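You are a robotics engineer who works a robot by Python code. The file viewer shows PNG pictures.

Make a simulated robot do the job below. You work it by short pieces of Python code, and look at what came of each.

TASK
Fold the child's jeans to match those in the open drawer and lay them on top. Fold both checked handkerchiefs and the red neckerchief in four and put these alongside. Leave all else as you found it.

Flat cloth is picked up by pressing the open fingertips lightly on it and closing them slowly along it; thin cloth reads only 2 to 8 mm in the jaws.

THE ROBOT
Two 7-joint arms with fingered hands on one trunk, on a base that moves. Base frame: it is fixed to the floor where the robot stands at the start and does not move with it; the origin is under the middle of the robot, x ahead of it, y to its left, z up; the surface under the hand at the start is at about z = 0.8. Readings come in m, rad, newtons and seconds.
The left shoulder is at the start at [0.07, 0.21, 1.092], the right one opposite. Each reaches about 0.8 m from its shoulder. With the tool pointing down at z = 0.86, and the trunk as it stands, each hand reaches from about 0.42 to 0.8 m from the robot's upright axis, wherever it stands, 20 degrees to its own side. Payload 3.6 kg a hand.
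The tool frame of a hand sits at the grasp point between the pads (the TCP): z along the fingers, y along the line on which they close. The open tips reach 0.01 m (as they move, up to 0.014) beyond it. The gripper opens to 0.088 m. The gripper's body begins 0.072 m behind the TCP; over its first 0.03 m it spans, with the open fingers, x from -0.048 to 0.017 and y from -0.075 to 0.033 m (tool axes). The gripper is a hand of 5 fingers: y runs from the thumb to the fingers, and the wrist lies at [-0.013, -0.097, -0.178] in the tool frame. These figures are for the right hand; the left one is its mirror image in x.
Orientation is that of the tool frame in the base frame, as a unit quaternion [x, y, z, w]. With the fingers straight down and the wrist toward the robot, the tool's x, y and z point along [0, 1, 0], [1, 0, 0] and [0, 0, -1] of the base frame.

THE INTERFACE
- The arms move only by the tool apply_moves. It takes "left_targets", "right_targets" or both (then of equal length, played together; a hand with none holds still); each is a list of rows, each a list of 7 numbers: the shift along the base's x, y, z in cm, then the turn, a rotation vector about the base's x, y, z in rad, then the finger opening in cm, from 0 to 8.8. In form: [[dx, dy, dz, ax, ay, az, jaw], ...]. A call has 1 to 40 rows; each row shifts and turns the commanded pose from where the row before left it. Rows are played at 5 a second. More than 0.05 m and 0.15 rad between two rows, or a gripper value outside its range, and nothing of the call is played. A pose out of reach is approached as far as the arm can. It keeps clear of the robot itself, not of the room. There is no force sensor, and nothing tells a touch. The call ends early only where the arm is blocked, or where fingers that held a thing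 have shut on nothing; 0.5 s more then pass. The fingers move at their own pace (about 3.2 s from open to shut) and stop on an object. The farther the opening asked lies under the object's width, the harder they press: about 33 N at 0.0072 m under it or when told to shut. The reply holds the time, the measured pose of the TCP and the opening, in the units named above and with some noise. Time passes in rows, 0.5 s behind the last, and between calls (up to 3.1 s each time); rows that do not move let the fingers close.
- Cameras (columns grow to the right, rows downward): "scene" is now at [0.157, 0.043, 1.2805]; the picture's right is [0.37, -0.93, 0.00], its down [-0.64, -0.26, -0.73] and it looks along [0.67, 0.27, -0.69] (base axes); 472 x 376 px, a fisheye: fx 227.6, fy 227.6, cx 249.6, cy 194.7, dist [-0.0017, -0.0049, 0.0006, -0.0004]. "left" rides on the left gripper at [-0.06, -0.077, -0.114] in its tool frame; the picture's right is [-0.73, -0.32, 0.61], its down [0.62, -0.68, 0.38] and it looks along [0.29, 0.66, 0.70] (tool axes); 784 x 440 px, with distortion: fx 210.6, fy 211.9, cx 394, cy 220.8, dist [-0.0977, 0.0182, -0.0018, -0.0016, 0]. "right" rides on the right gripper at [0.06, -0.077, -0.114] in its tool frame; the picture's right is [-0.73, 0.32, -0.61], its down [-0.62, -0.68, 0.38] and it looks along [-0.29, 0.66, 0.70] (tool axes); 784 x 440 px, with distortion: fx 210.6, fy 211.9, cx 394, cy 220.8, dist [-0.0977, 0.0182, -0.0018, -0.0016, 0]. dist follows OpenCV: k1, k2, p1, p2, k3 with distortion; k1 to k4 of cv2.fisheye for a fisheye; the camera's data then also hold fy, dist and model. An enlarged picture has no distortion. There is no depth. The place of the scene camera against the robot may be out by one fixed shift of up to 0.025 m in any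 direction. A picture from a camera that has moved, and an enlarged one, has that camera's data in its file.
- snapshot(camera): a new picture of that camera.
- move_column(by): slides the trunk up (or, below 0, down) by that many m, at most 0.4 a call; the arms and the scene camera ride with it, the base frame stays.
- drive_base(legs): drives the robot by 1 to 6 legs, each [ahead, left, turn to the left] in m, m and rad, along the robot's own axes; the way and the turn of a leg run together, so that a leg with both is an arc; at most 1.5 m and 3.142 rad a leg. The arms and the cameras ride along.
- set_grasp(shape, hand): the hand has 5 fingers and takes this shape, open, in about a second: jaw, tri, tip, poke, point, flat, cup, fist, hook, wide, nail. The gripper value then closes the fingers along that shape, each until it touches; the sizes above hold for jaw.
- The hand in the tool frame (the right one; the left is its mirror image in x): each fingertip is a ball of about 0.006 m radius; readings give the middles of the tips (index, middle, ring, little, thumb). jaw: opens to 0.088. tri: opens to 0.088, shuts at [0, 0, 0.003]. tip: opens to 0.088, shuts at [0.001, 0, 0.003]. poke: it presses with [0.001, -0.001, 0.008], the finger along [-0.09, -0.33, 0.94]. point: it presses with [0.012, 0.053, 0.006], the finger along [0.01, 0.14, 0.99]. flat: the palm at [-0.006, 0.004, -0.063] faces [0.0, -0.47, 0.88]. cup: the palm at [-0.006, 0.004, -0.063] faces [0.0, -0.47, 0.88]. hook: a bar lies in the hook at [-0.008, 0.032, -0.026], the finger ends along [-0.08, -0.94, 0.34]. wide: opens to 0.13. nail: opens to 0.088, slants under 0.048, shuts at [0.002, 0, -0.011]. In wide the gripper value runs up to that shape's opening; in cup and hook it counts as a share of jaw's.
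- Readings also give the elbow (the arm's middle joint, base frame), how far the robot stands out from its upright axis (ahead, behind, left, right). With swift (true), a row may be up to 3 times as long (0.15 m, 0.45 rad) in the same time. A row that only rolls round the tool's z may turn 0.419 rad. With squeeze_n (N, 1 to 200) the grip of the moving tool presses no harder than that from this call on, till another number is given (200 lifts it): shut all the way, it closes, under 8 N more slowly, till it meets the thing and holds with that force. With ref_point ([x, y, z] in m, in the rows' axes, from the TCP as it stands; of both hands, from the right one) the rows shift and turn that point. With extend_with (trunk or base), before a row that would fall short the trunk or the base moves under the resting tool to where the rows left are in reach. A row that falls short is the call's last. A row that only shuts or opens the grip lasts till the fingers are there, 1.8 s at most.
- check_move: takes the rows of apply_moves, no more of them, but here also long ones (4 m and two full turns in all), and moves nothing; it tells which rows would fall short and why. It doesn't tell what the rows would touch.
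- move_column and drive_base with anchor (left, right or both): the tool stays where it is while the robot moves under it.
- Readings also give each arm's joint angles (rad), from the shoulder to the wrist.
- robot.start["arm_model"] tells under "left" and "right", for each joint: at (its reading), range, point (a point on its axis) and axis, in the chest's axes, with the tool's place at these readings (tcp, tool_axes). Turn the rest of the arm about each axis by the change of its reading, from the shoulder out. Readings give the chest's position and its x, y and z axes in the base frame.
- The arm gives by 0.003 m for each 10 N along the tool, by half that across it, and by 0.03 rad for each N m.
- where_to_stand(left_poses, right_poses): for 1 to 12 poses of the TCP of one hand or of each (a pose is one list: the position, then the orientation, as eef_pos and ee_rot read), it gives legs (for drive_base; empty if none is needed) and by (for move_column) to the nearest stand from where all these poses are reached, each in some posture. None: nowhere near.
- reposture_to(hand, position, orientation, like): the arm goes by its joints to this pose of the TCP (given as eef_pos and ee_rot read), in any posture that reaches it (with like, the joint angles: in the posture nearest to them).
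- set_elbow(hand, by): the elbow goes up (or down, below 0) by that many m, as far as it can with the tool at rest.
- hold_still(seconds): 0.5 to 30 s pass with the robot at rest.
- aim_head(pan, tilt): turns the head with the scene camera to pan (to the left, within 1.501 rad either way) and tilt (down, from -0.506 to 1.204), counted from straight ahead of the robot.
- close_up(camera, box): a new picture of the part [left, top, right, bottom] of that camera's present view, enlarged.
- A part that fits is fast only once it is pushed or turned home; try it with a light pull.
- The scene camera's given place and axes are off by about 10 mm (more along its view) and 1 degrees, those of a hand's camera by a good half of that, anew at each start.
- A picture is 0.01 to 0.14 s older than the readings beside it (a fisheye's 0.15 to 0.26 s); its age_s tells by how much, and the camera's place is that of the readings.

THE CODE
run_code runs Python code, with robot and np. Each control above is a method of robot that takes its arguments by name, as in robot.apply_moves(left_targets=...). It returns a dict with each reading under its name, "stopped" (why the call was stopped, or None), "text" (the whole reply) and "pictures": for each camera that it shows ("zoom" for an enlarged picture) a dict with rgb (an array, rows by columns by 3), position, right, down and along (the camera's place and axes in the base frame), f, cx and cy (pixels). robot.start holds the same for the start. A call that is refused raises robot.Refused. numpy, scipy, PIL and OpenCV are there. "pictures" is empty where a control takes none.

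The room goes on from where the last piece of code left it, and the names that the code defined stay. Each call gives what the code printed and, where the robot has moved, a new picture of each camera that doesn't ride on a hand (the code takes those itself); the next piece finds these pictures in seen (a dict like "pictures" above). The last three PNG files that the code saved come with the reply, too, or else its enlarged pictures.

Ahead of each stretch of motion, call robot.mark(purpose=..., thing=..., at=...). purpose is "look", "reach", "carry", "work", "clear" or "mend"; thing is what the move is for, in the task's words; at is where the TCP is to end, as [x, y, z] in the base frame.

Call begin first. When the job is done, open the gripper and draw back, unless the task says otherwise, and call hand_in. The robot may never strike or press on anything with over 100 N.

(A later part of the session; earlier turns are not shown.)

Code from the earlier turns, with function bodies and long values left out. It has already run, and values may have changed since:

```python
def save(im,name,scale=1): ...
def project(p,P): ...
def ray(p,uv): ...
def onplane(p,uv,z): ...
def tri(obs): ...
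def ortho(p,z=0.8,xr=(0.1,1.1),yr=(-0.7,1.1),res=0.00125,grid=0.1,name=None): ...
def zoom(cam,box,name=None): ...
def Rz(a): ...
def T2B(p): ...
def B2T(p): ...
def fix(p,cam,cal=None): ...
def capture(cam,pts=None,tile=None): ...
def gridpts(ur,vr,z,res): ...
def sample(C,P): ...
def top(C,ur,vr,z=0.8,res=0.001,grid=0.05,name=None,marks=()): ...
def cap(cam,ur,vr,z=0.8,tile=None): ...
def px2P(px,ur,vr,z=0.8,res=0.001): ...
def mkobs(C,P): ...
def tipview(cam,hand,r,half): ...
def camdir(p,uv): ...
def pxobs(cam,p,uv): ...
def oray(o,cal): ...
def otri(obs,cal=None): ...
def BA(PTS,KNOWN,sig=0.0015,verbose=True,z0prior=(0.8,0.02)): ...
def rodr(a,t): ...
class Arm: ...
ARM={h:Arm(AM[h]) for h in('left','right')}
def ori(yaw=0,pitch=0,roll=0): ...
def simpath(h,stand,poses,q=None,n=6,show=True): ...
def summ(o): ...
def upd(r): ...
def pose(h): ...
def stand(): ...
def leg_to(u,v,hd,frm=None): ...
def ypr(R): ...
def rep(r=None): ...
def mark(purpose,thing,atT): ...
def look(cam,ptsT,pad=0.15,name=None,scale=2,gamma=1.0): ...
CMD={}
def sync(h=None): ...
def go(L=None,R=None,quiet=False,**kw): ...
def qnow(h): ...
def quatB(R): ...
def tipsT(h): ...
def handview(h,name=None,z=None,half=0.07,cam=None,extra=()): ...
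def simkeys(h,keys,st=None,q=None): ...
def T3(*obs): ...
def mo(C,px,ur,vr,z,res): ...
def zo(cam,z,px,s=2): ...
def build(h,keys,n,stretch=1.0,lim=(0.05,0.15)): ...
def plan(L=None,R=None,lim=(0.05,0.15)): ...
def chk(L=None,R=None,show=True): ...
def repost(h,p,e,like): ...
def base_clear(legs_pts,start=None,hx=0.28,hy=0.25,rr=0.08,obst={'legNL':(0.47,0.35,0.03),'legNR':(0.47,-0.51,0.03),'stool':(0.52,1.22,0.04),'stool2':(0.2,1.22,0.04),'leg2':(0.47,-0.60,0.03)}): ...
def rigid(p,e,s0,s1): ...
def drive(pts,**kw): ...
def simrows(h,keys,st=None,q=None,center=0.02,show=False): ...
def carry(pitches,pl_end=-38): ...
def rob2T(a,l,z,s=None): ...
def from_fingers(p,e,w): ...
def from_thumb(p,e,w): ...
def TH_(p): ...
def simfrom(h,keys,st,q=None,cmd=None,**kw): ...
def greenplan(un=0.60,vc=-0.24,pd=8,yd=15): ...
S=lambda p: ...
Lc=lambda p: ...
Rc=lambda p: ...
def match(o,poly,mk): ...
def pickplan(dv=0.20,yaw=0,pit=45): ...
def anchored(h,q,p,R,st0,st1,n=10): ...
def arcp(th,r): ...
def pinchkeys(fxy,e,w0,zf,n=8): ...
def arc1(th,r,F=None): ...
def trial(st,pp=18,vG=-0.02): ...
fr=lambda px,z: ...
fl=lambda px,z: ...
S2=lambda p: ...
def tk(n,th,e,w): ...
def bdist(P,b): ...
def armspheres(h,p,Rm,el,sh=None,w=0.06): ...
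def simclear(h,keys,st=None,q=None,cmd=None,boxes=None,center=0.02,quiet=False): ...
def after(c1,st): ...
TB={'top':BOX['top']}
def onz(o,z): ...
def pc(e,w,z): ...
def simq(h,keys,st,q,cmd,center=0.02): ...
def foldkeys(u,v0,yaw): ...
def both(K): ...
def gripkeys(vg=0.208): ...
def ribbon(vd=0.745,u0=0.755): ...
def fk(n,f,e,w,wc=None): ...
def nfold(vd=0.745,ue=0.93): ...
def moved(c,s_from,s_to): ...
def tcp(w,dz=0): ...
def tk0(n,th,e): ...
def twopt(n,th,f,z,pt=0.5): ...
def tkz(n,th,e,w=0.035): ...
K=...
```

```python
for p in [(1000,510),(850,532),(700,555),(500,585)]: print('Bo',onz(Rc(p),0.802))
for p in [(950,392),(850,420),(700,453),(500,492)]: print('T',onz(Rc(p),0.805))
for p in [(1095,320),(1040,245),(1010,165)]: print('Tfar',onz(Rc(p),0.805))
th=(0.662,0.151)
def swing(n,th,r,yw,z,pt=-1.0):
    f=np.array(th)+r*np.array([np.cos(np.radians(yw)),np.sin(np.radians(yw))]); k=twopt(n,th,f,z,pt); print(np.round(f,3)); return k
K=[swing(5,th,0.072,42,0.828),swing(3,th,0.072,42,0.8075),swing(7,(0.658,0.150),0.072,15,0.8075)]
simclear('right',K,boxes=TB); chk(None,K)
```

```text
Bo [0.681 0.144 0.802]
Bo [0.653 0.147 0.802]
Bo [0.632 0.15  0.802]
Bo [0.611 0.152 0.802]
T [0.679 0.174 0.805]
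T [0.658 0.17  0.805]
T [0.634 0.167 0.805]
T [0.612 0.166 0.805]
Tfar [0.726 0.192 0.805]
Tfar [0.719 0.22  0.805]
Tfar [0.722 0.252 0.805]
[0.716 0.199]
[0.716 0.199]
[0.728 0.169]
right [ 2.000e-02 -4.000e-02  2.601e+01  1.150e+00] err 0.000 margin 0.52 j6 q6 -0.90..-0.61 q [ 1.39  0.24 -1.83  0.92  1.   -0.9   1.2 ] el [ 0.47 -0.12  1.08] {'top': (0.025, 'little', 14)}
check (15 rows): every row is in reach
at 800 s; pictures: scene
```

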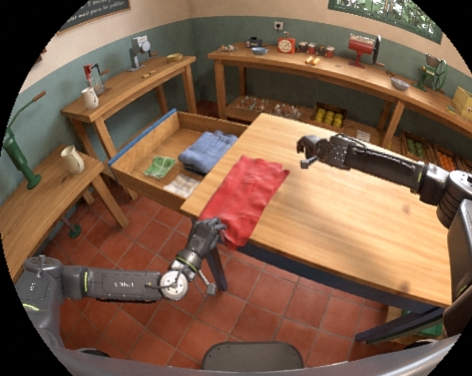

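```python
K=[swing(5,th,0.072,42,0.828),swing(3,th,0.072,42,0.8075),swing(7,(0.663,0.149),0.060,18,0.8075)]
if chk(None,K):
    mark('mend','red neckerchief (align the layers)',K[-1][1])
    go(None,K); print(tipsT('right').round(4))
    zs=look('scene',[(a,b_,0.805) for a in(0.36,0.76) for b_ in(0.12,0.36)],pad=0.02,name='a.png',gamma=0.7)
    zr=look('right',[(a,b_,0.805) for a in(0.62,0.75) for b_ in(0.12,0.24)],pad=0.02,name='c.png',gamma=0.55)
```

```text
[0.716 0.199]
[0.716 0.199]
[0.72  0.168]
check (15 rows): every row is in reach
right dev mm [0.2 1.  2.6] deg [ 0.1 -0.4  0.2]
left [0.4092 0.2353 0.8079] [-0.1 52.1 -0. ] w 0.0 q [ 0.72  0.87 -1.68  1.97 -1.17 -0.93  2.08] elbow [0.03 0.43 0.98]
right [0.6917 0.1592 0.8101] [18.2 -0.6 -0. ] w 0.0476 q [ 1.43  0.28 -1.9   0.99  1.02 -0.85  1.2 ] elbow [ 0.47 -0.12  1.1 ]
stand [ 2.4000e-02 -4.5000e-02  2.6012e+01  1.1460e+00] t 803.7
[[0.7188 0.173  0.8065]
 [0.7235 0.16   0.8065]
 [0.7275 0.1459 0.8088]
 [0.7337 0.1354 0.8198]
 [0.6631 0.1494 0.8076]]
at 804 s; pictures: scene, a.png, c.png
```

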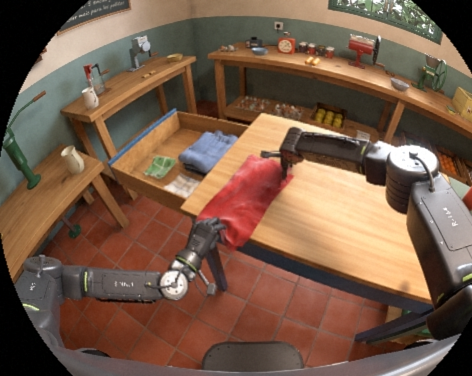

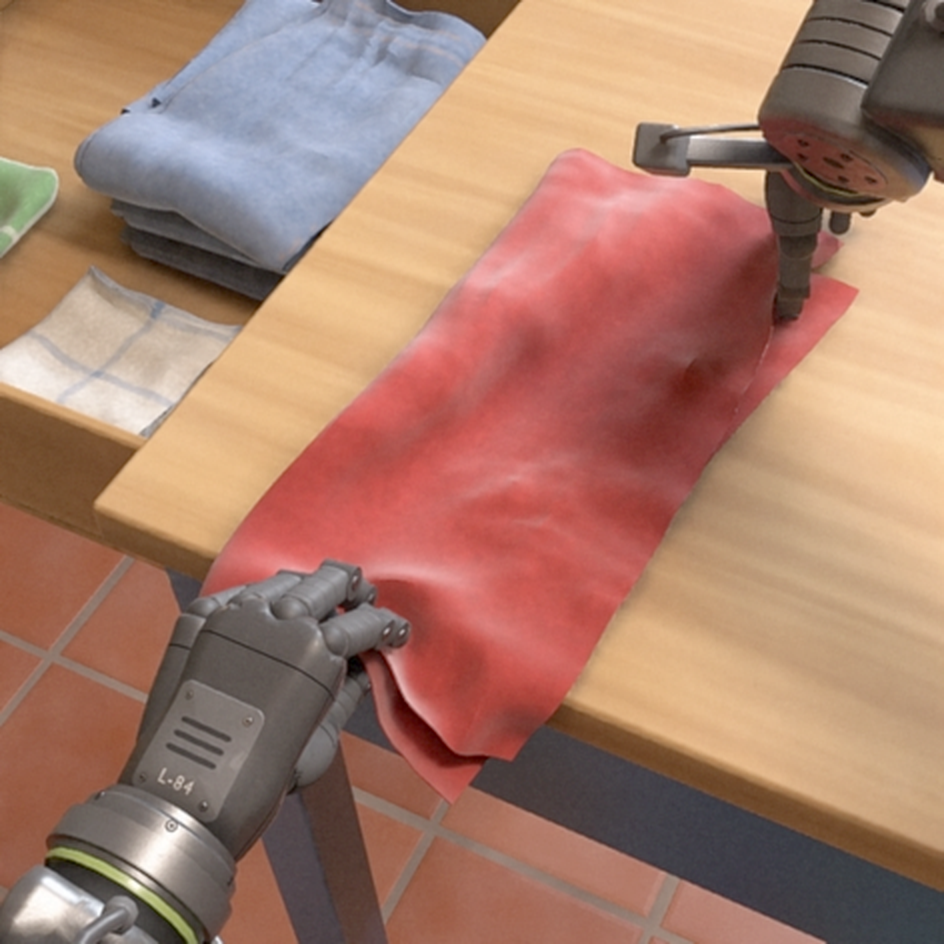

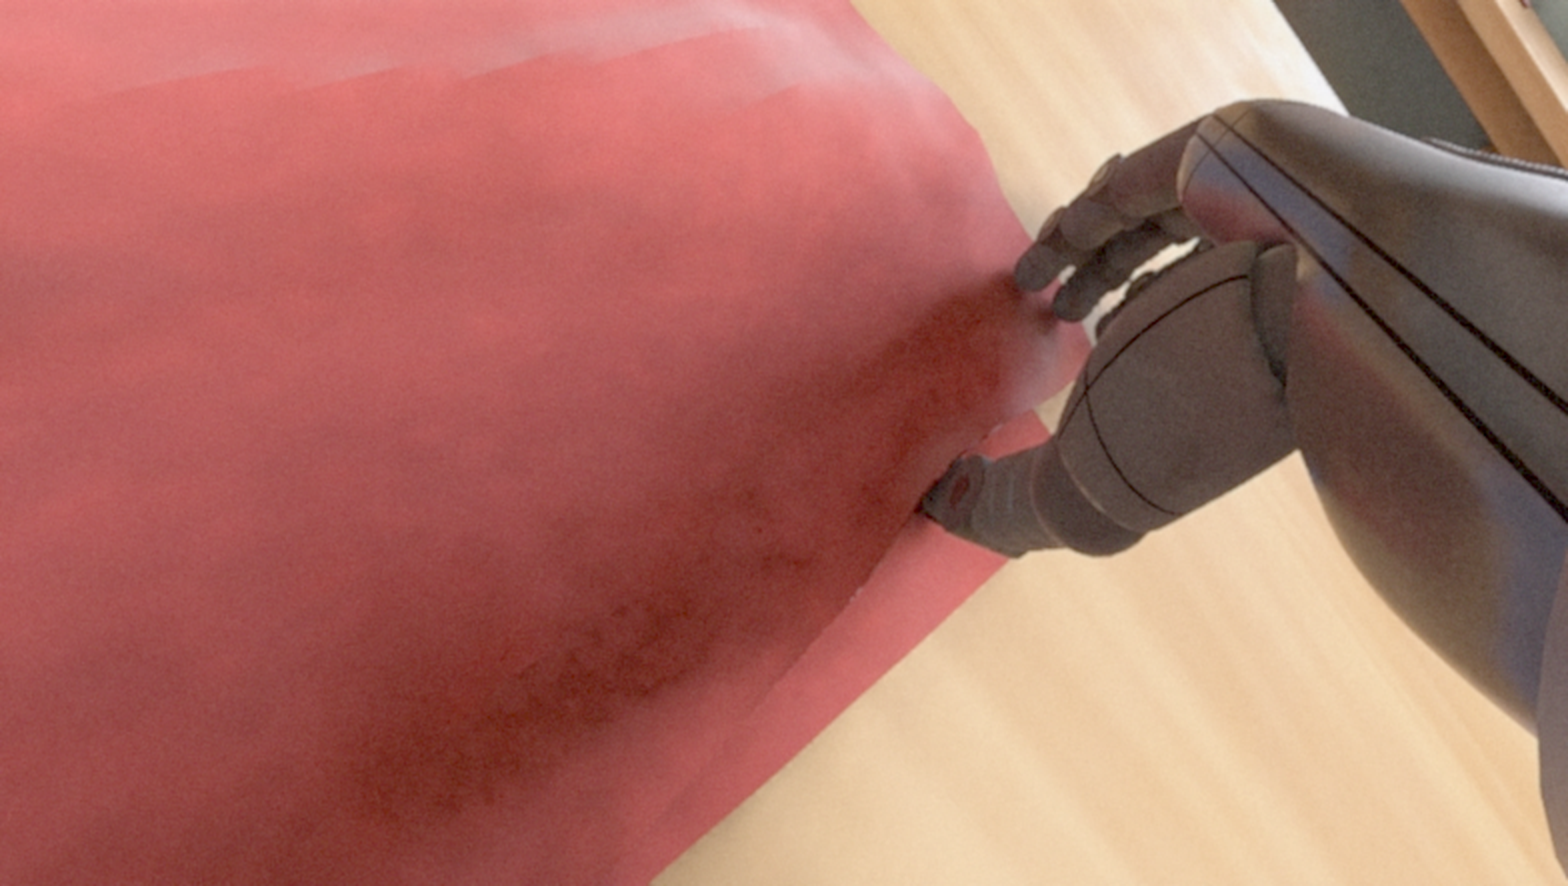

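```python
rep()
print(stand())
```

```text
left [0.4092 0.2353 0.8079] [-0.1 52.1 -0. ] w 0.0 q [ 0.72  0.87 -1.68  1.97 -1.17 -0.93  2.08] elbow [0.03 0.43 0.98]
right [0.6917 0.1592 0.8101] [18.2 -0.6 -0. ] w 0.0476 q [ 1.43  0.28 -1.9   0.99  1.02 -0.85  1.2 ] elbow [ 0.47 -0.12  1.1 ]
stand [ 2.4000e-02 -4.5000e-02  2.6012e+01  1.1460e+00] t 803.7
(np.float64(0.024486311871397225), np.float64(-0.044854883022215894), np.float64(26.012283898939376), 1.1456)
at 804 s; pictures: none, as the robot has not moved
```

```python
zs=look('scene',[(0.36,0.08,0.8),(0.78,0.08,0.8),(0.78,0.36,0.8),(0.36,0.36,0.8)],name='a.png',gamma=0.7)
zr=look('right',[(0.62,0.08,0.8),(0.78,0.08,0.8),(0.78,0.33,0.8),(0.62,0.33,0.8)],name='b.png',gamma=0.7)
zl=look('left',[(0.45,0.08,0.8),(0.78,0.08,0.8),(0.78,0.33,0.8),(0.45,0.33,0.8)],name='c.png',gamma=0.7)
print(tipsT('right'))
```

```text
[[0.7188442  0.17300903 0.80647292]
 [0.72353867 0.16002589 0.80648064]
 [0.7274613  0.1459486  0.80880073]
 [0.73369685 0.13537777 0.8197837 ]
 [0.66313843 0.1494107  0.80762486]]
at 804 s; pictures: a.png, b.png, c.png
```

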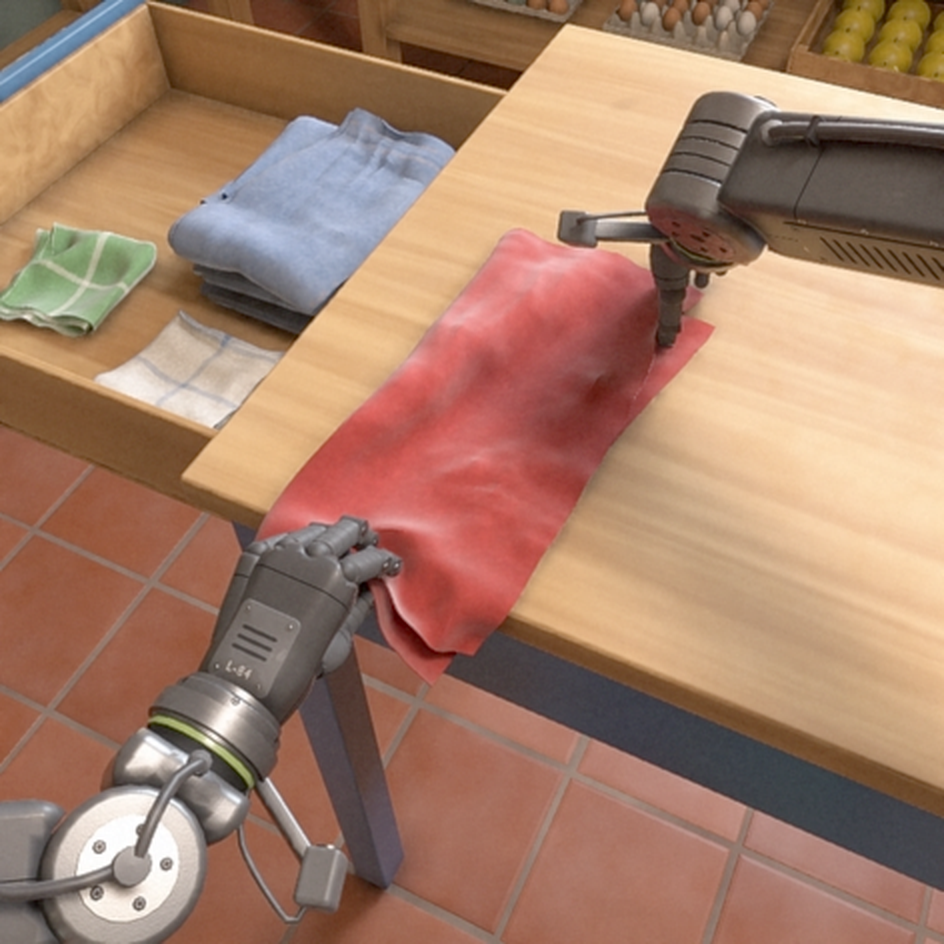

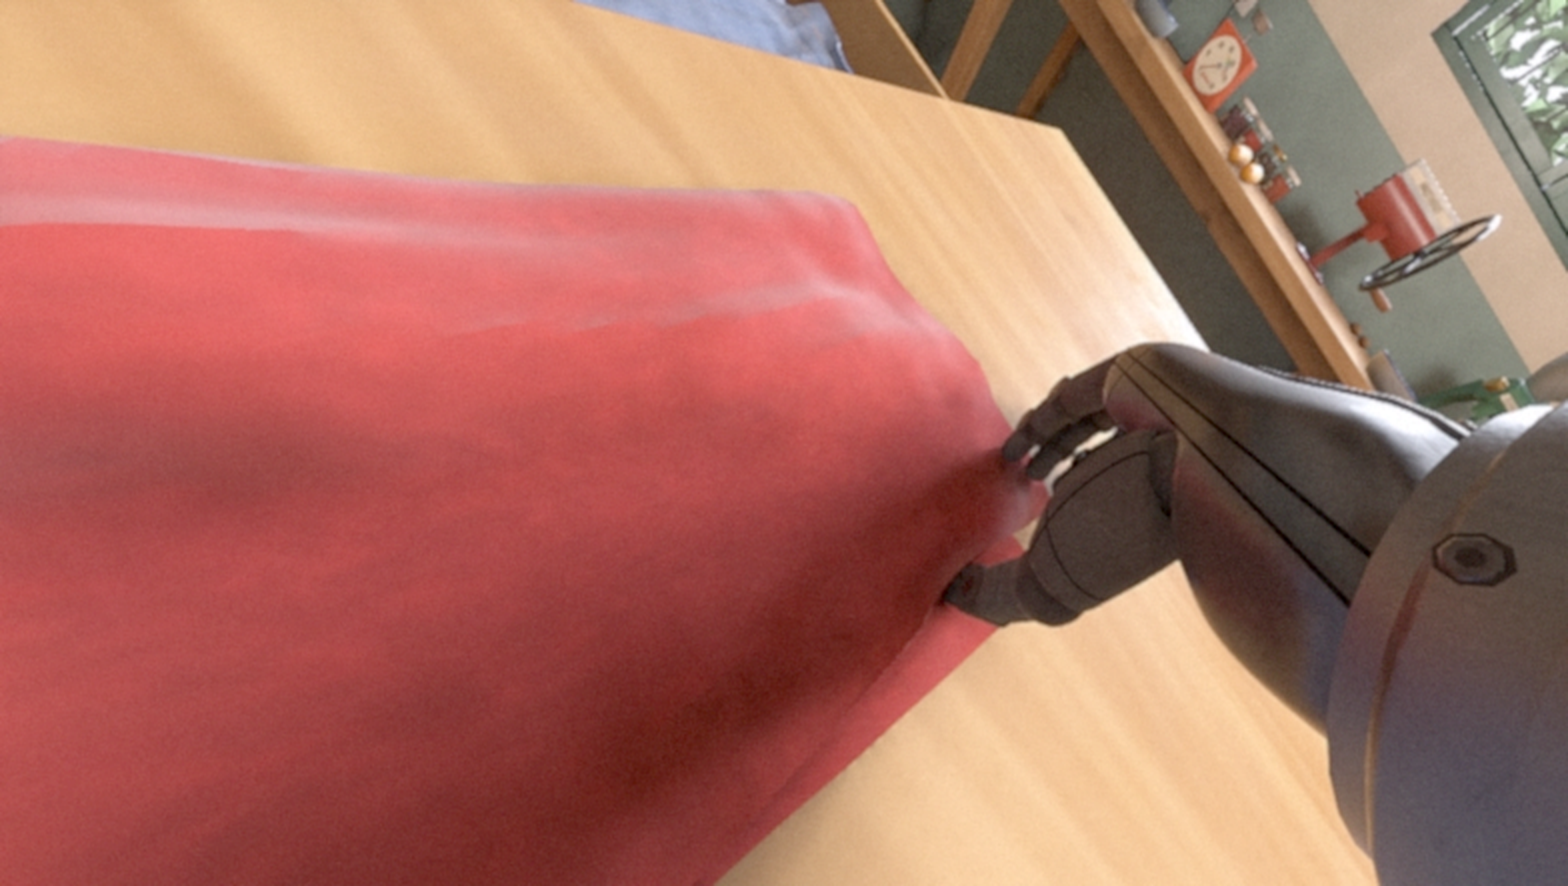

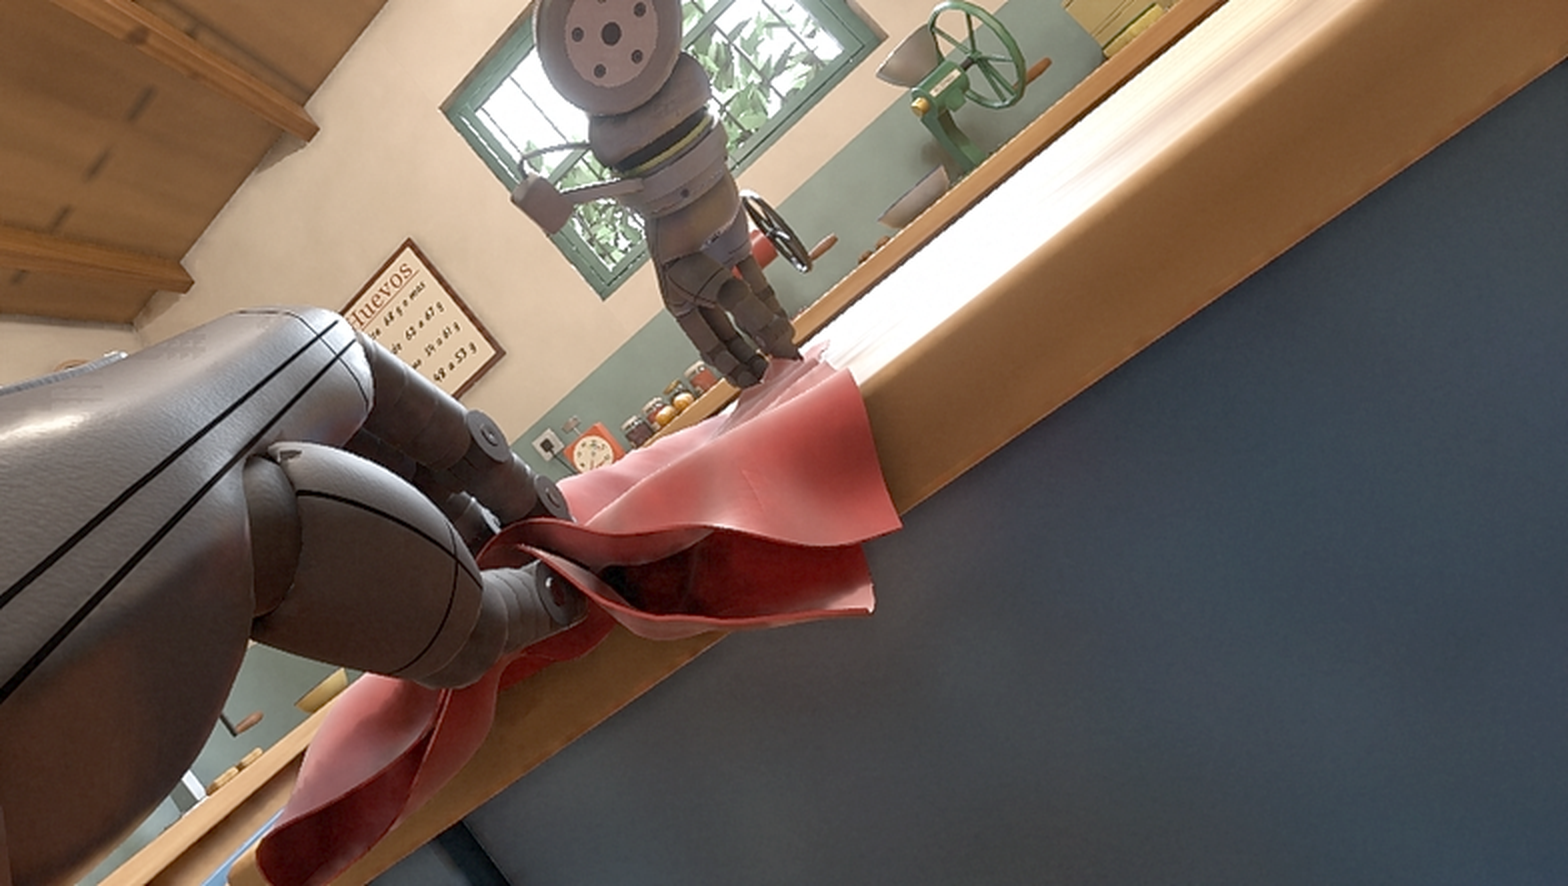

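```python
print('D',onz(S((714,325)),0.802),'A',onz(S((702,290)),0.805), 'spine far',onz(S((512,231)),0.806))
zs=look('scene',[(0.62,0.10,0.8),(0.76,0.10,0.8),(0.76,0.22,0.8),(0.62,0.22,0.8)],name='a.png',gamma=0.7)
```

```text
D [0.691 0.125 0.802] A [0.719 0.143 0.805] spine far [0.72  0.297 0.806]
at 804 s; pictures: a.png
```

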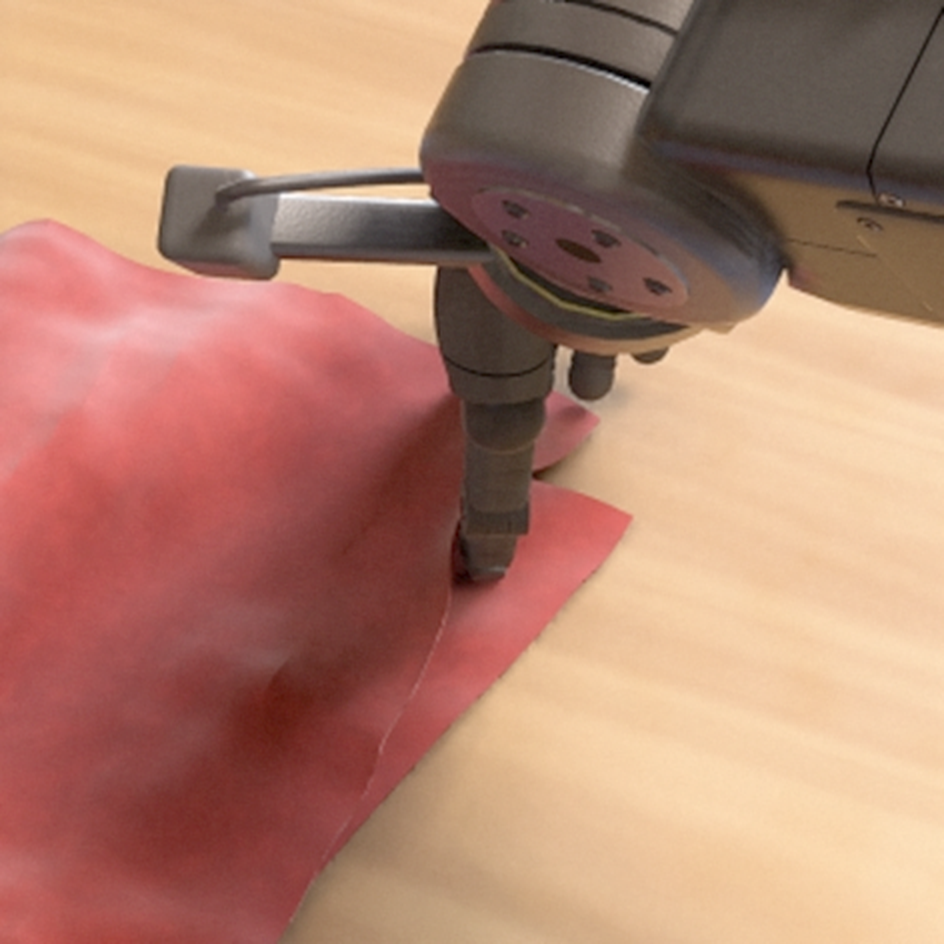

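```python
p,Rm=pose('right'); w=0.0476
f=p+Rm@np.array([0,w/2+0.006,0.003]); th=p+Rm@np.array([0,-w/2-0.006,0.003]); print(f,th,CMD['right'][0],CMD['right'][2])
K=[twopt(2,th[:2],f[:2],0.8088,1.0),twopt(5,(0.689,0.149),f[:2],0.8088,1.0)]
print(K)
chk(R=K)
```

```text
[0.72000041 0.1685471  0.80678013] [0.66339132 0.14991485 0.80742022] [0.6915317  0.15827051 0.8075    ] 0.04799999999999997
[(2, (np.float64(0.691695863961185), np.float64(0.15923097810084463), 0.8088), (18.218378986738298, 1.0), 0.047596562611884816), (5, (np.float64(0.7045002057364482), np.float64(0.15877355085082095), 0.8088), (32.23320639632949, 1.0), 0.024648529253207912)]
check (7 rows): every row is in reach
at 804 s; pictures: scene
```

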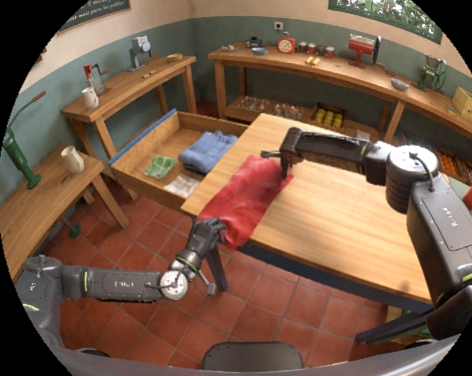

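```python
K=[twopt(1,th[:2],f[:2],0.8075,1.2),twopt(5,(0.689,0.149),f[:2],0.8075,1.6)]
mark('work','red neckerchief',K[-1][1])
go(R=K)
print(tipsT('right').round(4))
zs=look('scene',[(0.62,0.10,0.8),(0.76,0.10,0.8),(0.76,0.22,0.8),(0.62,0.22,0.8)],name='a.png',gamma=0.7)
zr=look('right',[(0.62,0.08,0.8),(0.78,0.08,0.8),(0.78,0.33,0.8),(0.62,0.33,0.8)],name='b.png',gamma=0.7)
```

```text
right dev mm [0.9 0.8 1.6] deg [ 0.  -0.1  0.1]
left [0.4094 0.2353 0.8079] [-0.1 52.  -0. ] w 0.0 q [ 0.72  0.87 -1.68  1.97 -1.17 -0.93  2.08] elbow [0.03 0.43 0.98]
right [0.7054 0.1595 0.8091] [32.3  1.7 -0. ] w 0.0192 q [ 1.41  0.32 -1.87  0.96  1.11 -0.66  0.88] elbow [ 0.47 -0.14  1.09]
stand [ 2.4000e-02 -4.5000e-02  2.6012e+01  1.1460e+00] t 805.6
[[0.7129 0.1704 0.8075]
 [0.7224 0.1602 0.8072]
 [0.7279 0.1458 0.809 ]
 [0.7355 0.1357 0.8192]
 [0.6976 0.1564 0.8085]]
at 806 s; pictures: scene, a.png, b.png
```

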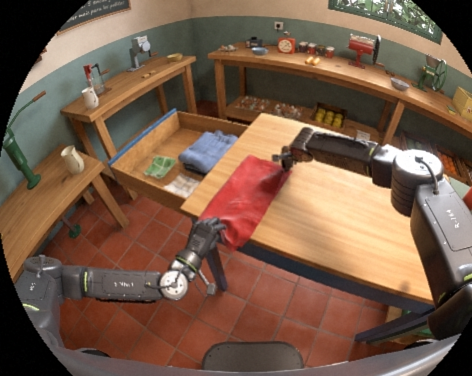

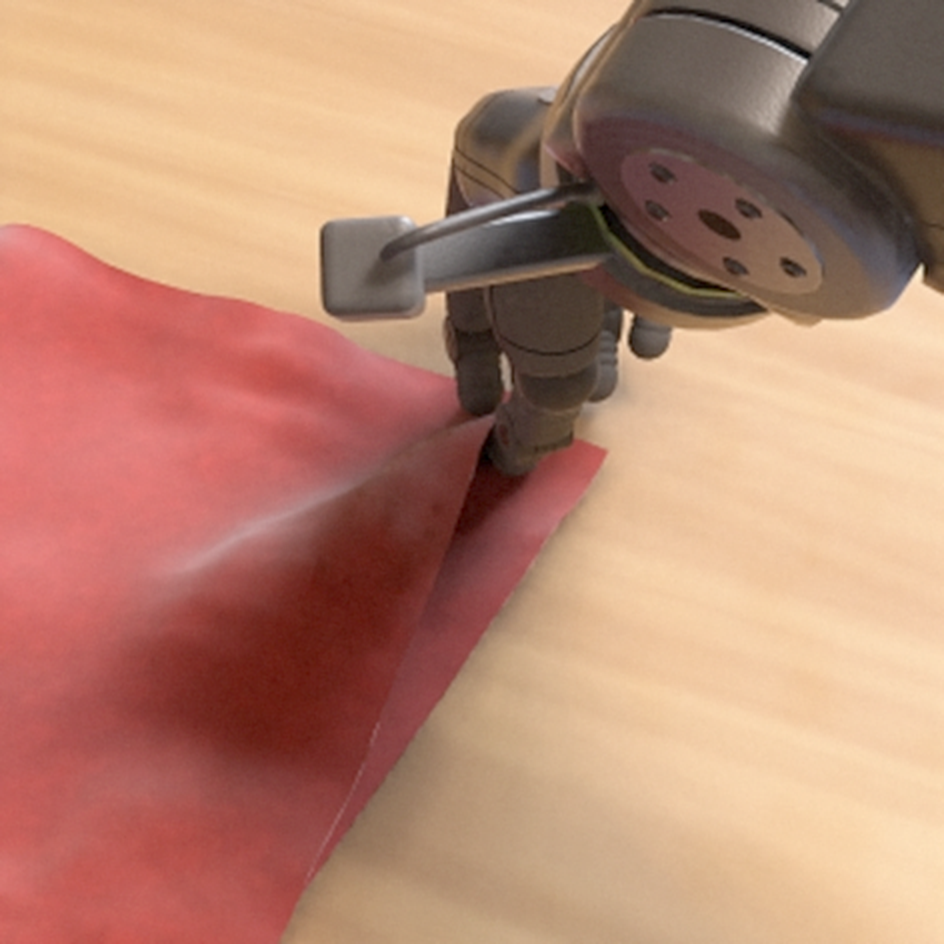

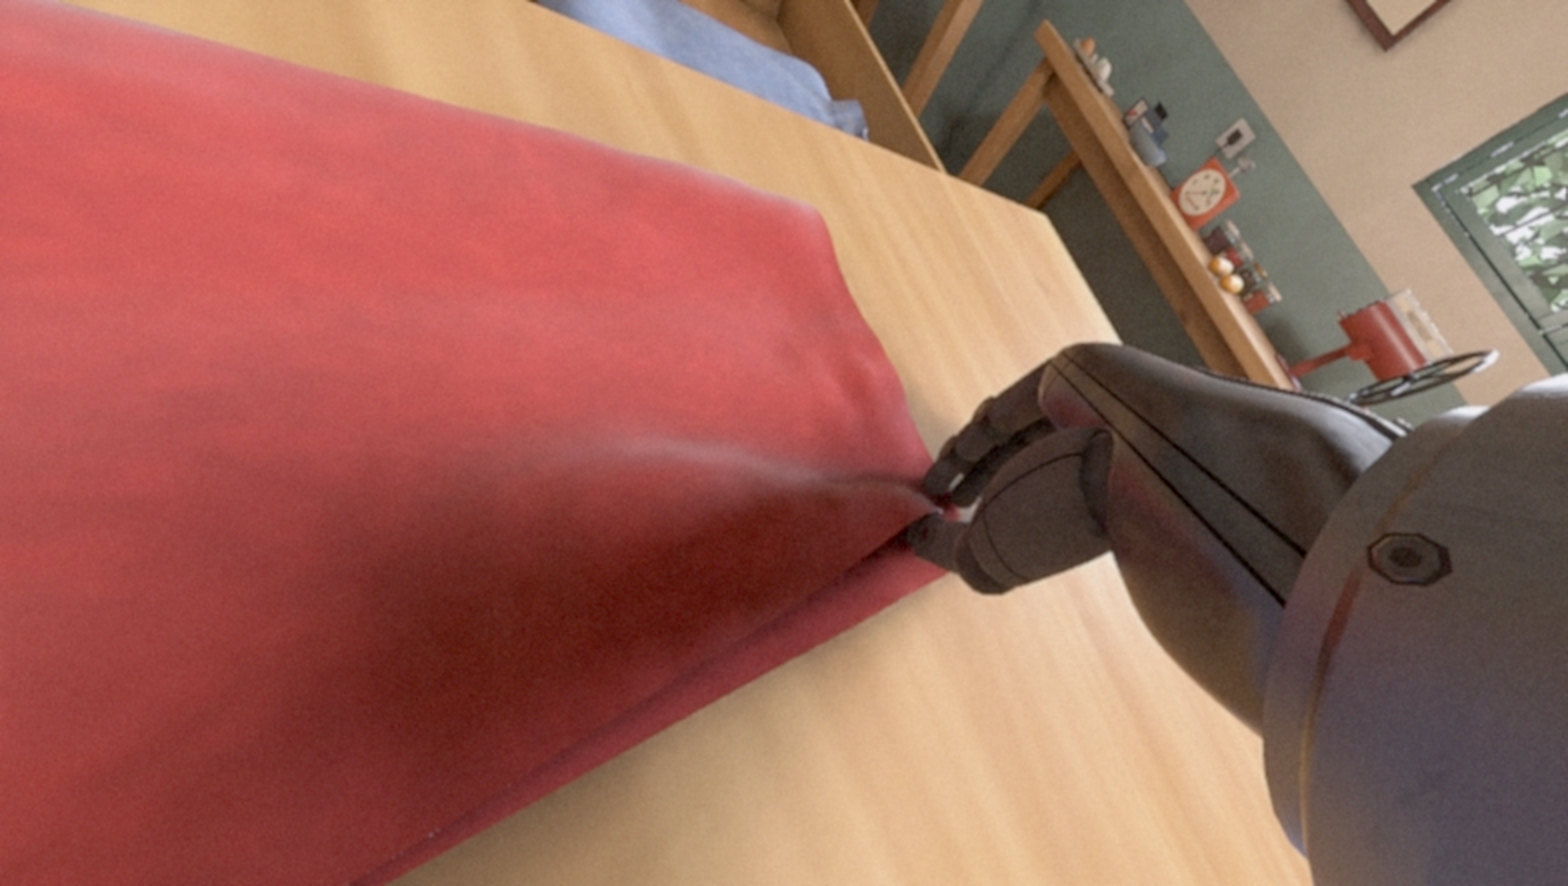

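```python
p=CMD['right'][0].copy()
K=[(1,(p[0],p[1],0.8135),(32,1.6),None),(2,(p[0]-0.004,p[1]-0.022,0.822),(32,3),0.028),(3,(p[0]-0.03,p[1]-0.08,0.875),(36,12),0.04),(4,(0.61,-0.04,0.93),(42,24),0.05)]
chk(R=K); simclear('right',K,boxes=TB)
mark('clear','red neckerchief',K[-1][1])
go(R=K)
zs=look('scene',[(0.36,0.08,0.8),(0.78,0.08,0.8),(0.78,0.36,0.8),(0.36,0.36,0.8)],name='a.png',gamma=0.7,pad=0.05)
zr=look('right',[(0.36,0.08,0.8),(0.78,0.08,0.8),(0.78,0.33,0.8),(0.36,0.33,0.8)],name='b.png',gamma=0.7,pad=0.05)
```

```text
check (10 rows): every row is in reach
right [ 2.000e-02 -4.000e-02  2.601e+01  1.150e+00] err 0.000 margin 0.37 j4 q6 -0.71..-0.59 q [ 1.49  1.32 -1.81  2.14  0.36 -0.59  1.24] el [ 0.4  -0.42  1.13] {'top': (0.032, 'little', 0)}
right dev mm [ 0.2 -0.4  0. ] deg [ 0.  -0.1 -0. ]
left [0.4103 0.2347 0.8077] [-0.2 52.   0.1] w 0.0 q [ 0.72  0.87 -1.68  1.98 -1.17 -0.93  2.07] elbow [0.03 0.43 0.98]
right [ 0.6102 -0.0404  0.93  ] [42.  24.1 -0.1] w 0.0484 q [ 1.55  1.34 -1.86  2.16  0.35 -0.58  1.26] elbow [ 0.39 -0.42  1.13]
stand [ 2.4000e-02 -4.5000e-02  2.6012e+01  1.1440e+00] t 808.5
at 808 s; pictures: scene, a.png, b.png
```

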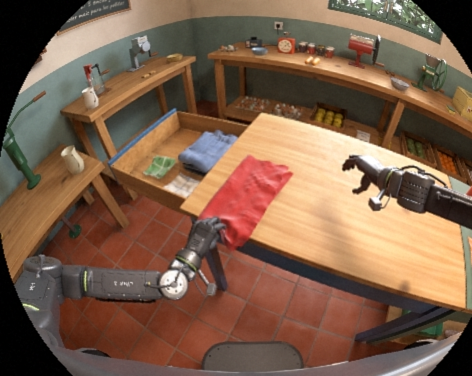

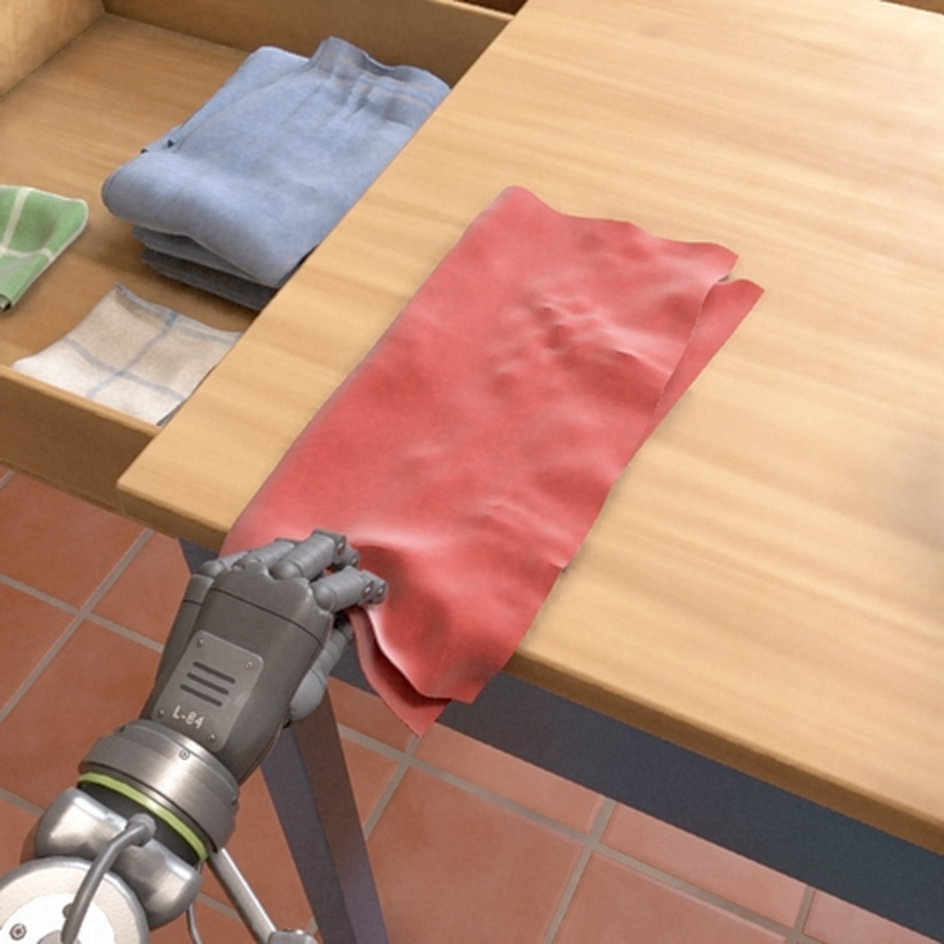

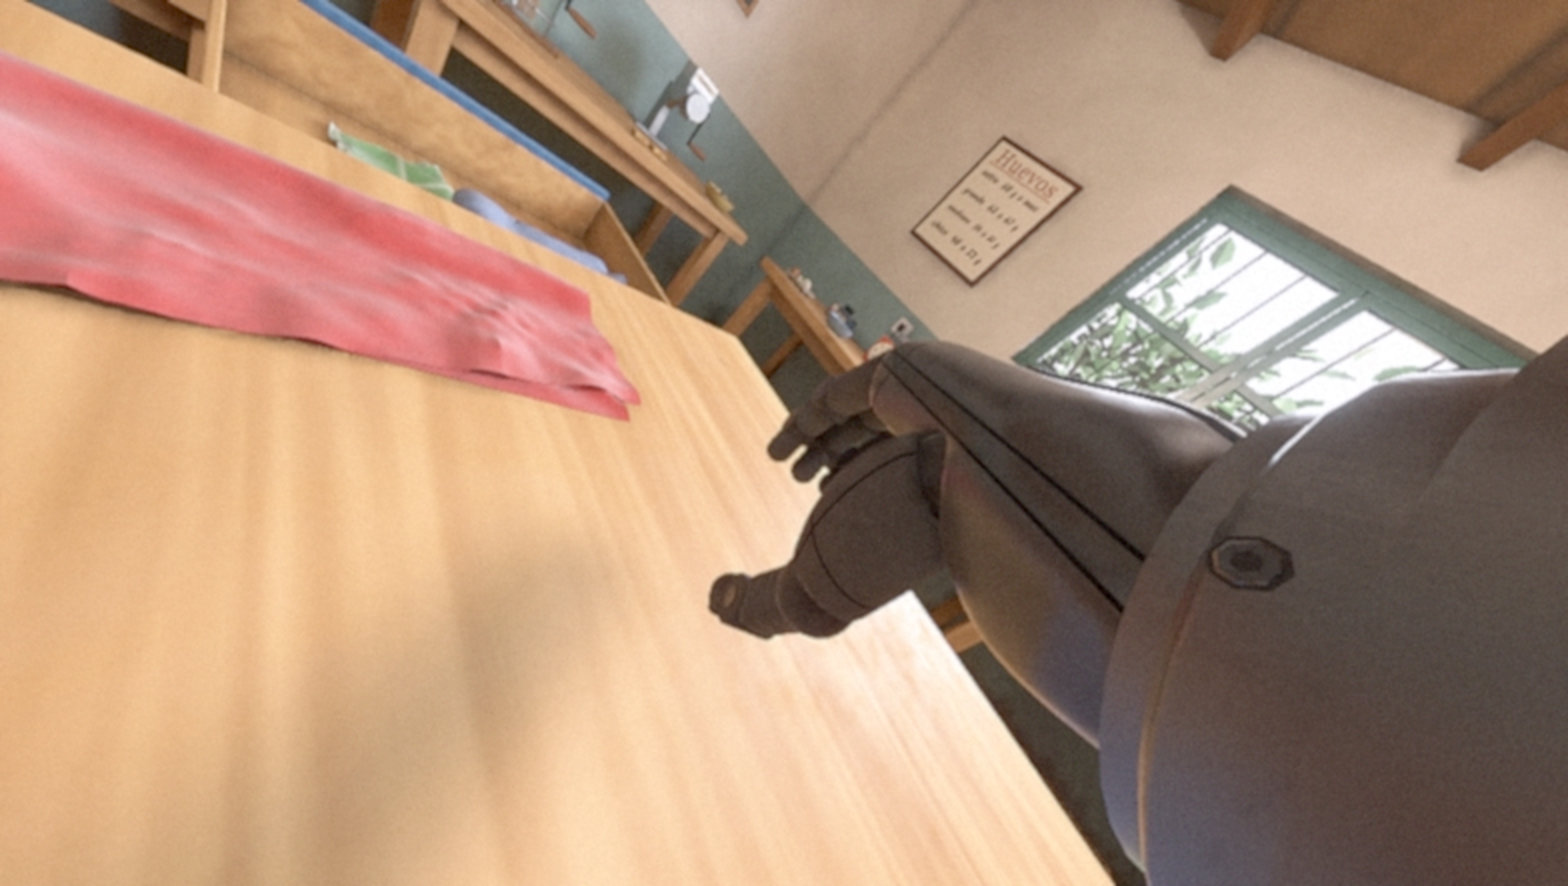

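```python
print('A',T3(S((738,257)),Rc((640,403))),'D',T3(S((764,290)),Rc((629,420))),'spine',T3(S((514,187)),Rc((588,294))))
for nm,px in [('sp1',(440,262)),('sp2',(340,390)),('sp3',(232,530)),('h1',(660,415)),('h2',(570,565)),('h3',(510,658)),('far mid',(625,222))]: print(nm,onz(S(px),0.803))
for pe in (-3,-15,-25,-35):
  for yw in (0,):
    K=[(3,(0.43,0.233,0.875),(0,40),None),(4,(0.51,0.23,0.945),(0,20),None),(3,(0.59,0.228,0.94),(yw,(20+pe)/2-3),None),(3,(0.66,0.226,0.885),(yw,pe+3),None),(3,(0.695,0.225,0.825),(yw,pe),None)]
    print(pe); simclear('left',K,boxes=TB); chk(L=K)
```

```text
A (array([0.716, 0.15 , 0.806]), array([1., 1.])) D (array([0.696, 0.127, 0.805]), array([0.8, 0.8])) spine (array([0.711, 0.296, 0.812]), array([1.1, 1.1]))
sp1 [0.637 0.311 0.803]
sp2 [0.523 0.312 0.803]
sp3 [0.419 0.313 0.803]
h1 [0.58  0.147 0.803]
h2 [0.471 0.152 0.803]
h3 [0.413 0.156 0.803]
far mid [0.718 0.224 0.803]
-3
left [ 2.000e-02 -4.000e-02  2.601e+01  1.140e+00] err 0.046 margin 0.16 j2 q6 -0.92..-0.71 q [ 1.35 -0.13 -1.81  0.42  1.61 -0.71  0.16] el [0.29 0.24 1.07] {'top': (0.043, 'little', 15)}
check (16 rows): left hand would fall short: row 15, 16 (row 15: the arm is stretched; short by 0.022 m and 0.017 rad; no clear posture reaches the last pose from here; it does with the base 0.1 m ahead and 0.0 to the left; with extend_with the robot looks for a place from which the rows are in reach)
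-15
left [ 2.000e-02 -4.000e-02  2.601e+01  1.140e+00] err 0.081 margin 0.00 j4 q6 -1.02..-0.87 q [ 1.32 -0.33 -1.64  0.03  1.6  -0.98 -0.09] el [0.29 0.18 1.07] {'top': (0.04, 'little', 15)}
check (16 rows): left hand would fall short: row 13, 14, 15, 16 (row 13: the arm is stretched; short by 0.013 m and 0.017 rad; no clear posture reaches the last pose from here; it does with the base 0.2 m ahead and 0.0 to the left; with extend_with the robot looks for a place from which the rows are in reach)
-25
left [ 2.000e-02 -4.000e-02  2.601e+01  1.140e+00] err 0.107 margin 0.24 j6 q6 -1.17..-0.87 q [ 1.39 -0.14 -1.76  0.42  1.66 -1.11  0.13] el [0.29 0.24 1.09] {'top': (0.037, 'little', 17)}
check (18 rows): left hand would fall short: row 14, 15, 16, 17, 18 (row 14: the arm is stretched; short by 0.024 m and 0.07 rad; no clear posture reaches the last pose from here; it does with the base 0.2 m ahead and 0.0 to the left; with extend_with the robot looks for a place from which the rows are in reach)
-35
left [ 2.000e-02 -4.000e-02  2.601e+01  1.140e+00] err 0.115 margin 0.00 j4 q6 -1.35..-0.87 q [ 1.38 -0.34 -1.47  0.03  1.4  -1.16 -0.06] el [0.3  0.18 1.1 ] {'top': (0.033, 'little', 21)}
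check (22 rows): left hand would fall short: row 16, 17, 18, 19, 20, 21, 22 (row 16: the arm is stretched; short by 0.018 m and 0.087 rad; no clear posture reaches the last pose from here; it does with the base 0.2 m ahead and 0.0 to the left; with extend_with the robot looks for a place from which the rows are in reach)
at 808 s; pictures: scene
```

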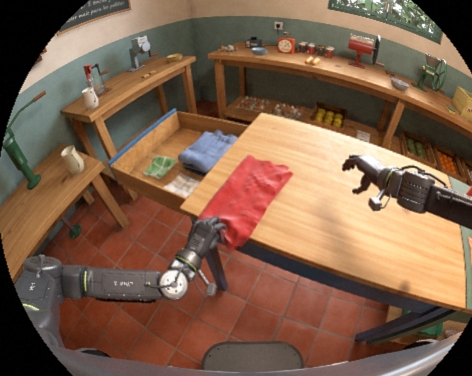

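```python
print(ARM['left'].rng.round(2))
for ut,pt,zt in [(0.335,8,0.955),(0.345,8,0.965),(0.355,5,0.975)]:
  for pe in (-10,-20,-30):
    K=[(3,(0.392,0.234,0.865),(0,36),None),(4,(ut,0.233,zt),(0,pt),None),(3,(0.41,0.23,0.965),(0,2),None),(3,(0.475,0.228,0.93),(0,pe*0.45),None),(3,(0.525,0.226,0.875),(0,pe*0.9),None),(3,(0.545,0.225,0.825),(0,pe),None)]
    print(ut,pt,pe); simclear('left',K,boxes=TB); chk(L=K)
```

```text
[[-1.15  2.97]
 [-0.4   2.57]
 [-2.57  2.57]
 [ 0.03  2.51]
 [-2.86  2.86]
 [-1.41  1.41]
 [-3.    3.  ]]
0.335 8 -10
left [ 2.000e-02 -4.000e-02  2.601e+01  1.140e+00] err 0.007 margin 0.00 j4 q6 -1.16..-0.88 q [ 1.42  0.32 -1.77  1.32  1.18 -0.92  0.71] el [0.23 0.36 1.1 ] {'top': (0.041, 'little', 18)}
check (19 rows): left hand would fall short: row 6, 7 (row 6: joint 4 at its end (1 is at the shoulder); short by 0.027 m and 0.122 rad; another posture of the arm reaches the last pose; with extend_with the robot looks for a place from which the rows are in reach)
0.335 8 -20
left [ 2.000e-02 -4.000e-02  2.601e+01  1.140e+00] err 0.007 margin 0.00 j4 q6 -1.16..-0.88 q [ 1.44  0.21 -1.78  1.11  1.41 -1.05  0.52] el [0.25 0.34 1.1 ] {'top': (0.038, 'little', 18)}
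check (19 rows): left hand would fall short: row 6, 7 (row 6: joint 4 at its end (1 is at the shoulder); short by 0.027 m and 0.122 rad; another posture of the arm reaches the last pose; with extend_with the robot looks for a place from which the rows are in reach)
0.335 8 -30
left [ 2.000e-02 -4.000e-02  2.601e+01  1.140e+00] err 0.007 margin 0.00 j4 q6 -1.22..-0.88 q [ 1.45  0.05 -1.81  0.81  1.61 -1.19  0.32] el [0.27 0.3  1.1 ] {'top': (0.035, 'little', 18)}
check (19 rows): left hand would fall short: row 6, 7 (row 6: joint 4 at its end (1 is at the shoulder); short by 0.027 m and 0.122 rad; another posture of the arm reaches the last pose; with extend_with the robot looks for a place from which the rows are in reach)
0.345 8 -10
left [ 2.000e-02 -4.000e-02  2.601e+01  1.140e+00] err 0.002 margin 0.00 j4 q6 -1.18..-0.88 q [ 1.41  0.32 -1.75  1.32  1.17 -0.94  0.71] el [0.23 0.37 1.09] {'top': (0.041, 'little', 18)}
check (19 rows): left hand would fall short: row 6 (row 6: joint 4 at its end (1 is at the shoulder); short by 0.022 m and 0.087 rad; another posture of the arm reaches the last pose; with extend_with the robot looks for a place from which the rows are in reach)
0.345 8 -20
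left [ 2.000e-02 -4.000e-02  2.601e+01  1.140e+00] err 0.002 margin 0.00 j4 q6 -1.18..-0.88 q [ 1.44  0.21 -1.76  1.11  1.4  -1.06  0.52] el [0.25 0.34 1.1 ] {'top': (0.038, 'little', 18)}
check (19 rows): left hand would fall short: row 6 (row 6: joint 4 at its end (1 is at the shoulder); short by 0.022 m and 0.087 rad; another posture of the arm reaches the last pose; with extend_with the robot looks for a place from which the rows are in reach)
0.345 8 -30
left [ 2.000e-02 -4.000e-02  2.601e+01  1.140e+00] err 0.002 margin 0.00 j4 q6 -1.23..-0.88 q [ 1.44  0.05 -1.79  0.81  1.6  -1.2   0.32] el [0.27 0.3  1.1 ] {'top': (0.035, 'little', 18)}
check (19 rows): left hand would fall short: row 6 (row 6: joint 4 at its end (1 is at the shoulder); short by 0.022 m and 0.087 rad; another posture of the arm reaches the last pose; with extend_with the robot looks for a place from which the rows are in reach)
0.355 5 -10
left [ 2.000e-02 -4.000e-02  2.601e+01  1.140e+00] err 0.000 margin 0.04 j4 q6 -1.19..-0.88 q [ 1.42  0.32 -1.76  1.32  1.18 -0.93  0.71] el [0.23 0.37 1.09] {'top': (0.041, 'little', 21)}
check (22 rows): every row is in reach
0.355 5 -20
left [ 2.000e-02 -4.000e-02  2.601e+01  1.140e+00] err 0.000 margin 0.04 j4 q6 -1.19..-0.88 q [ 1.44  0.21 -1.77  1.11  1.41 -1.05  0.52] el [0.25 0.34 1.1 ] {'top': (0.038, 'little', 21)}
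check (22 rows): every row is in reach
0.355 5 -30
left [ 2.000e-02 -4.000e-02  2.601e+01  1.140e+00] err 0.000 margin 0.04 j4 q6 -1.22..-0.88 q [ 1.45  0.05 -1.81  0.81  1.61 -1.19  0.32] el [0.27 0.3  1.1 ] {'top': (0.035, 'little', 21)}
check (22 rows): every row is in reach
at 808 s; pictures: scene
```

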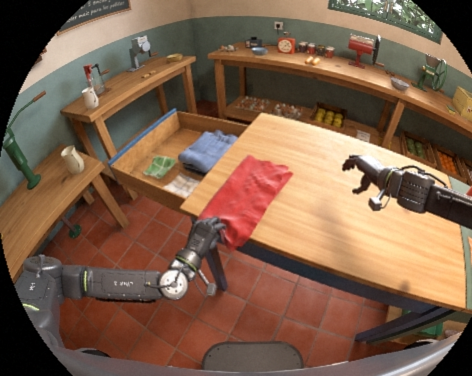

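```python
K=[(4,(0.392,0.235,0.865),(0,34),None),(5,(0.357,0.235,0.965),(0,5),None)]
ok=chk(L=K)
if ok:
    mark('work','red neckerchief',(0.545,0.225,0.825))
    go(L=K)
    zs=look('scene',[(0.33,0.10,0.8),(0.66,0.10,0.8),(0.66,0.36,0.8),(0.33,0.36,0.8),(0.35,0.235,1.0)],name='a.png',gamma=0.7,pad=0.05)
    zr=look('right',[(0.33,0.10,0.8),(0.66,0.10,0.8),(0.66,0.33,0.8),(0.33,0.33,0.8),(0.35,0.235,1.0)],name='b.png',gamma=0.7,pad=0.05)
    zl=look('left',[(0.33,0.10,0.8),(0.66,0.10,0.8),(0.66,0.33,0.8),(0.33,0.33,0.8),(0.35,0.235,1.0)],name='c.png',gamma=0.7,pad=0.1)
```

```text
check (9 rows): every row is in reach
left dev mm [0.2 0.1 0.4] deg [ 0.1 -0.  -0.2]
left [0.3572 0.2351 0.9654] [-0.2  5.   0.1] w 0.0 q [ 1.55  0.99 -1.6   2.45  0.87 -1.19  1.14] elbow [0.06 0.48 1.14]
right [ 0.6102 -0.0407  0.9298] [42. 24.  0.] w 0.0484 q [ 1.54  1.34 -1.86  2.15  0.34 -0.58  1.26] elbow [ 0.39 -0.42  1.14]
stand [ 2.4000e-02 -4.5000e-02  2.6012e+01  1.1460e+00] t 811.5
at 812 s; pictures: scene, a.png, b.png, c.png
```

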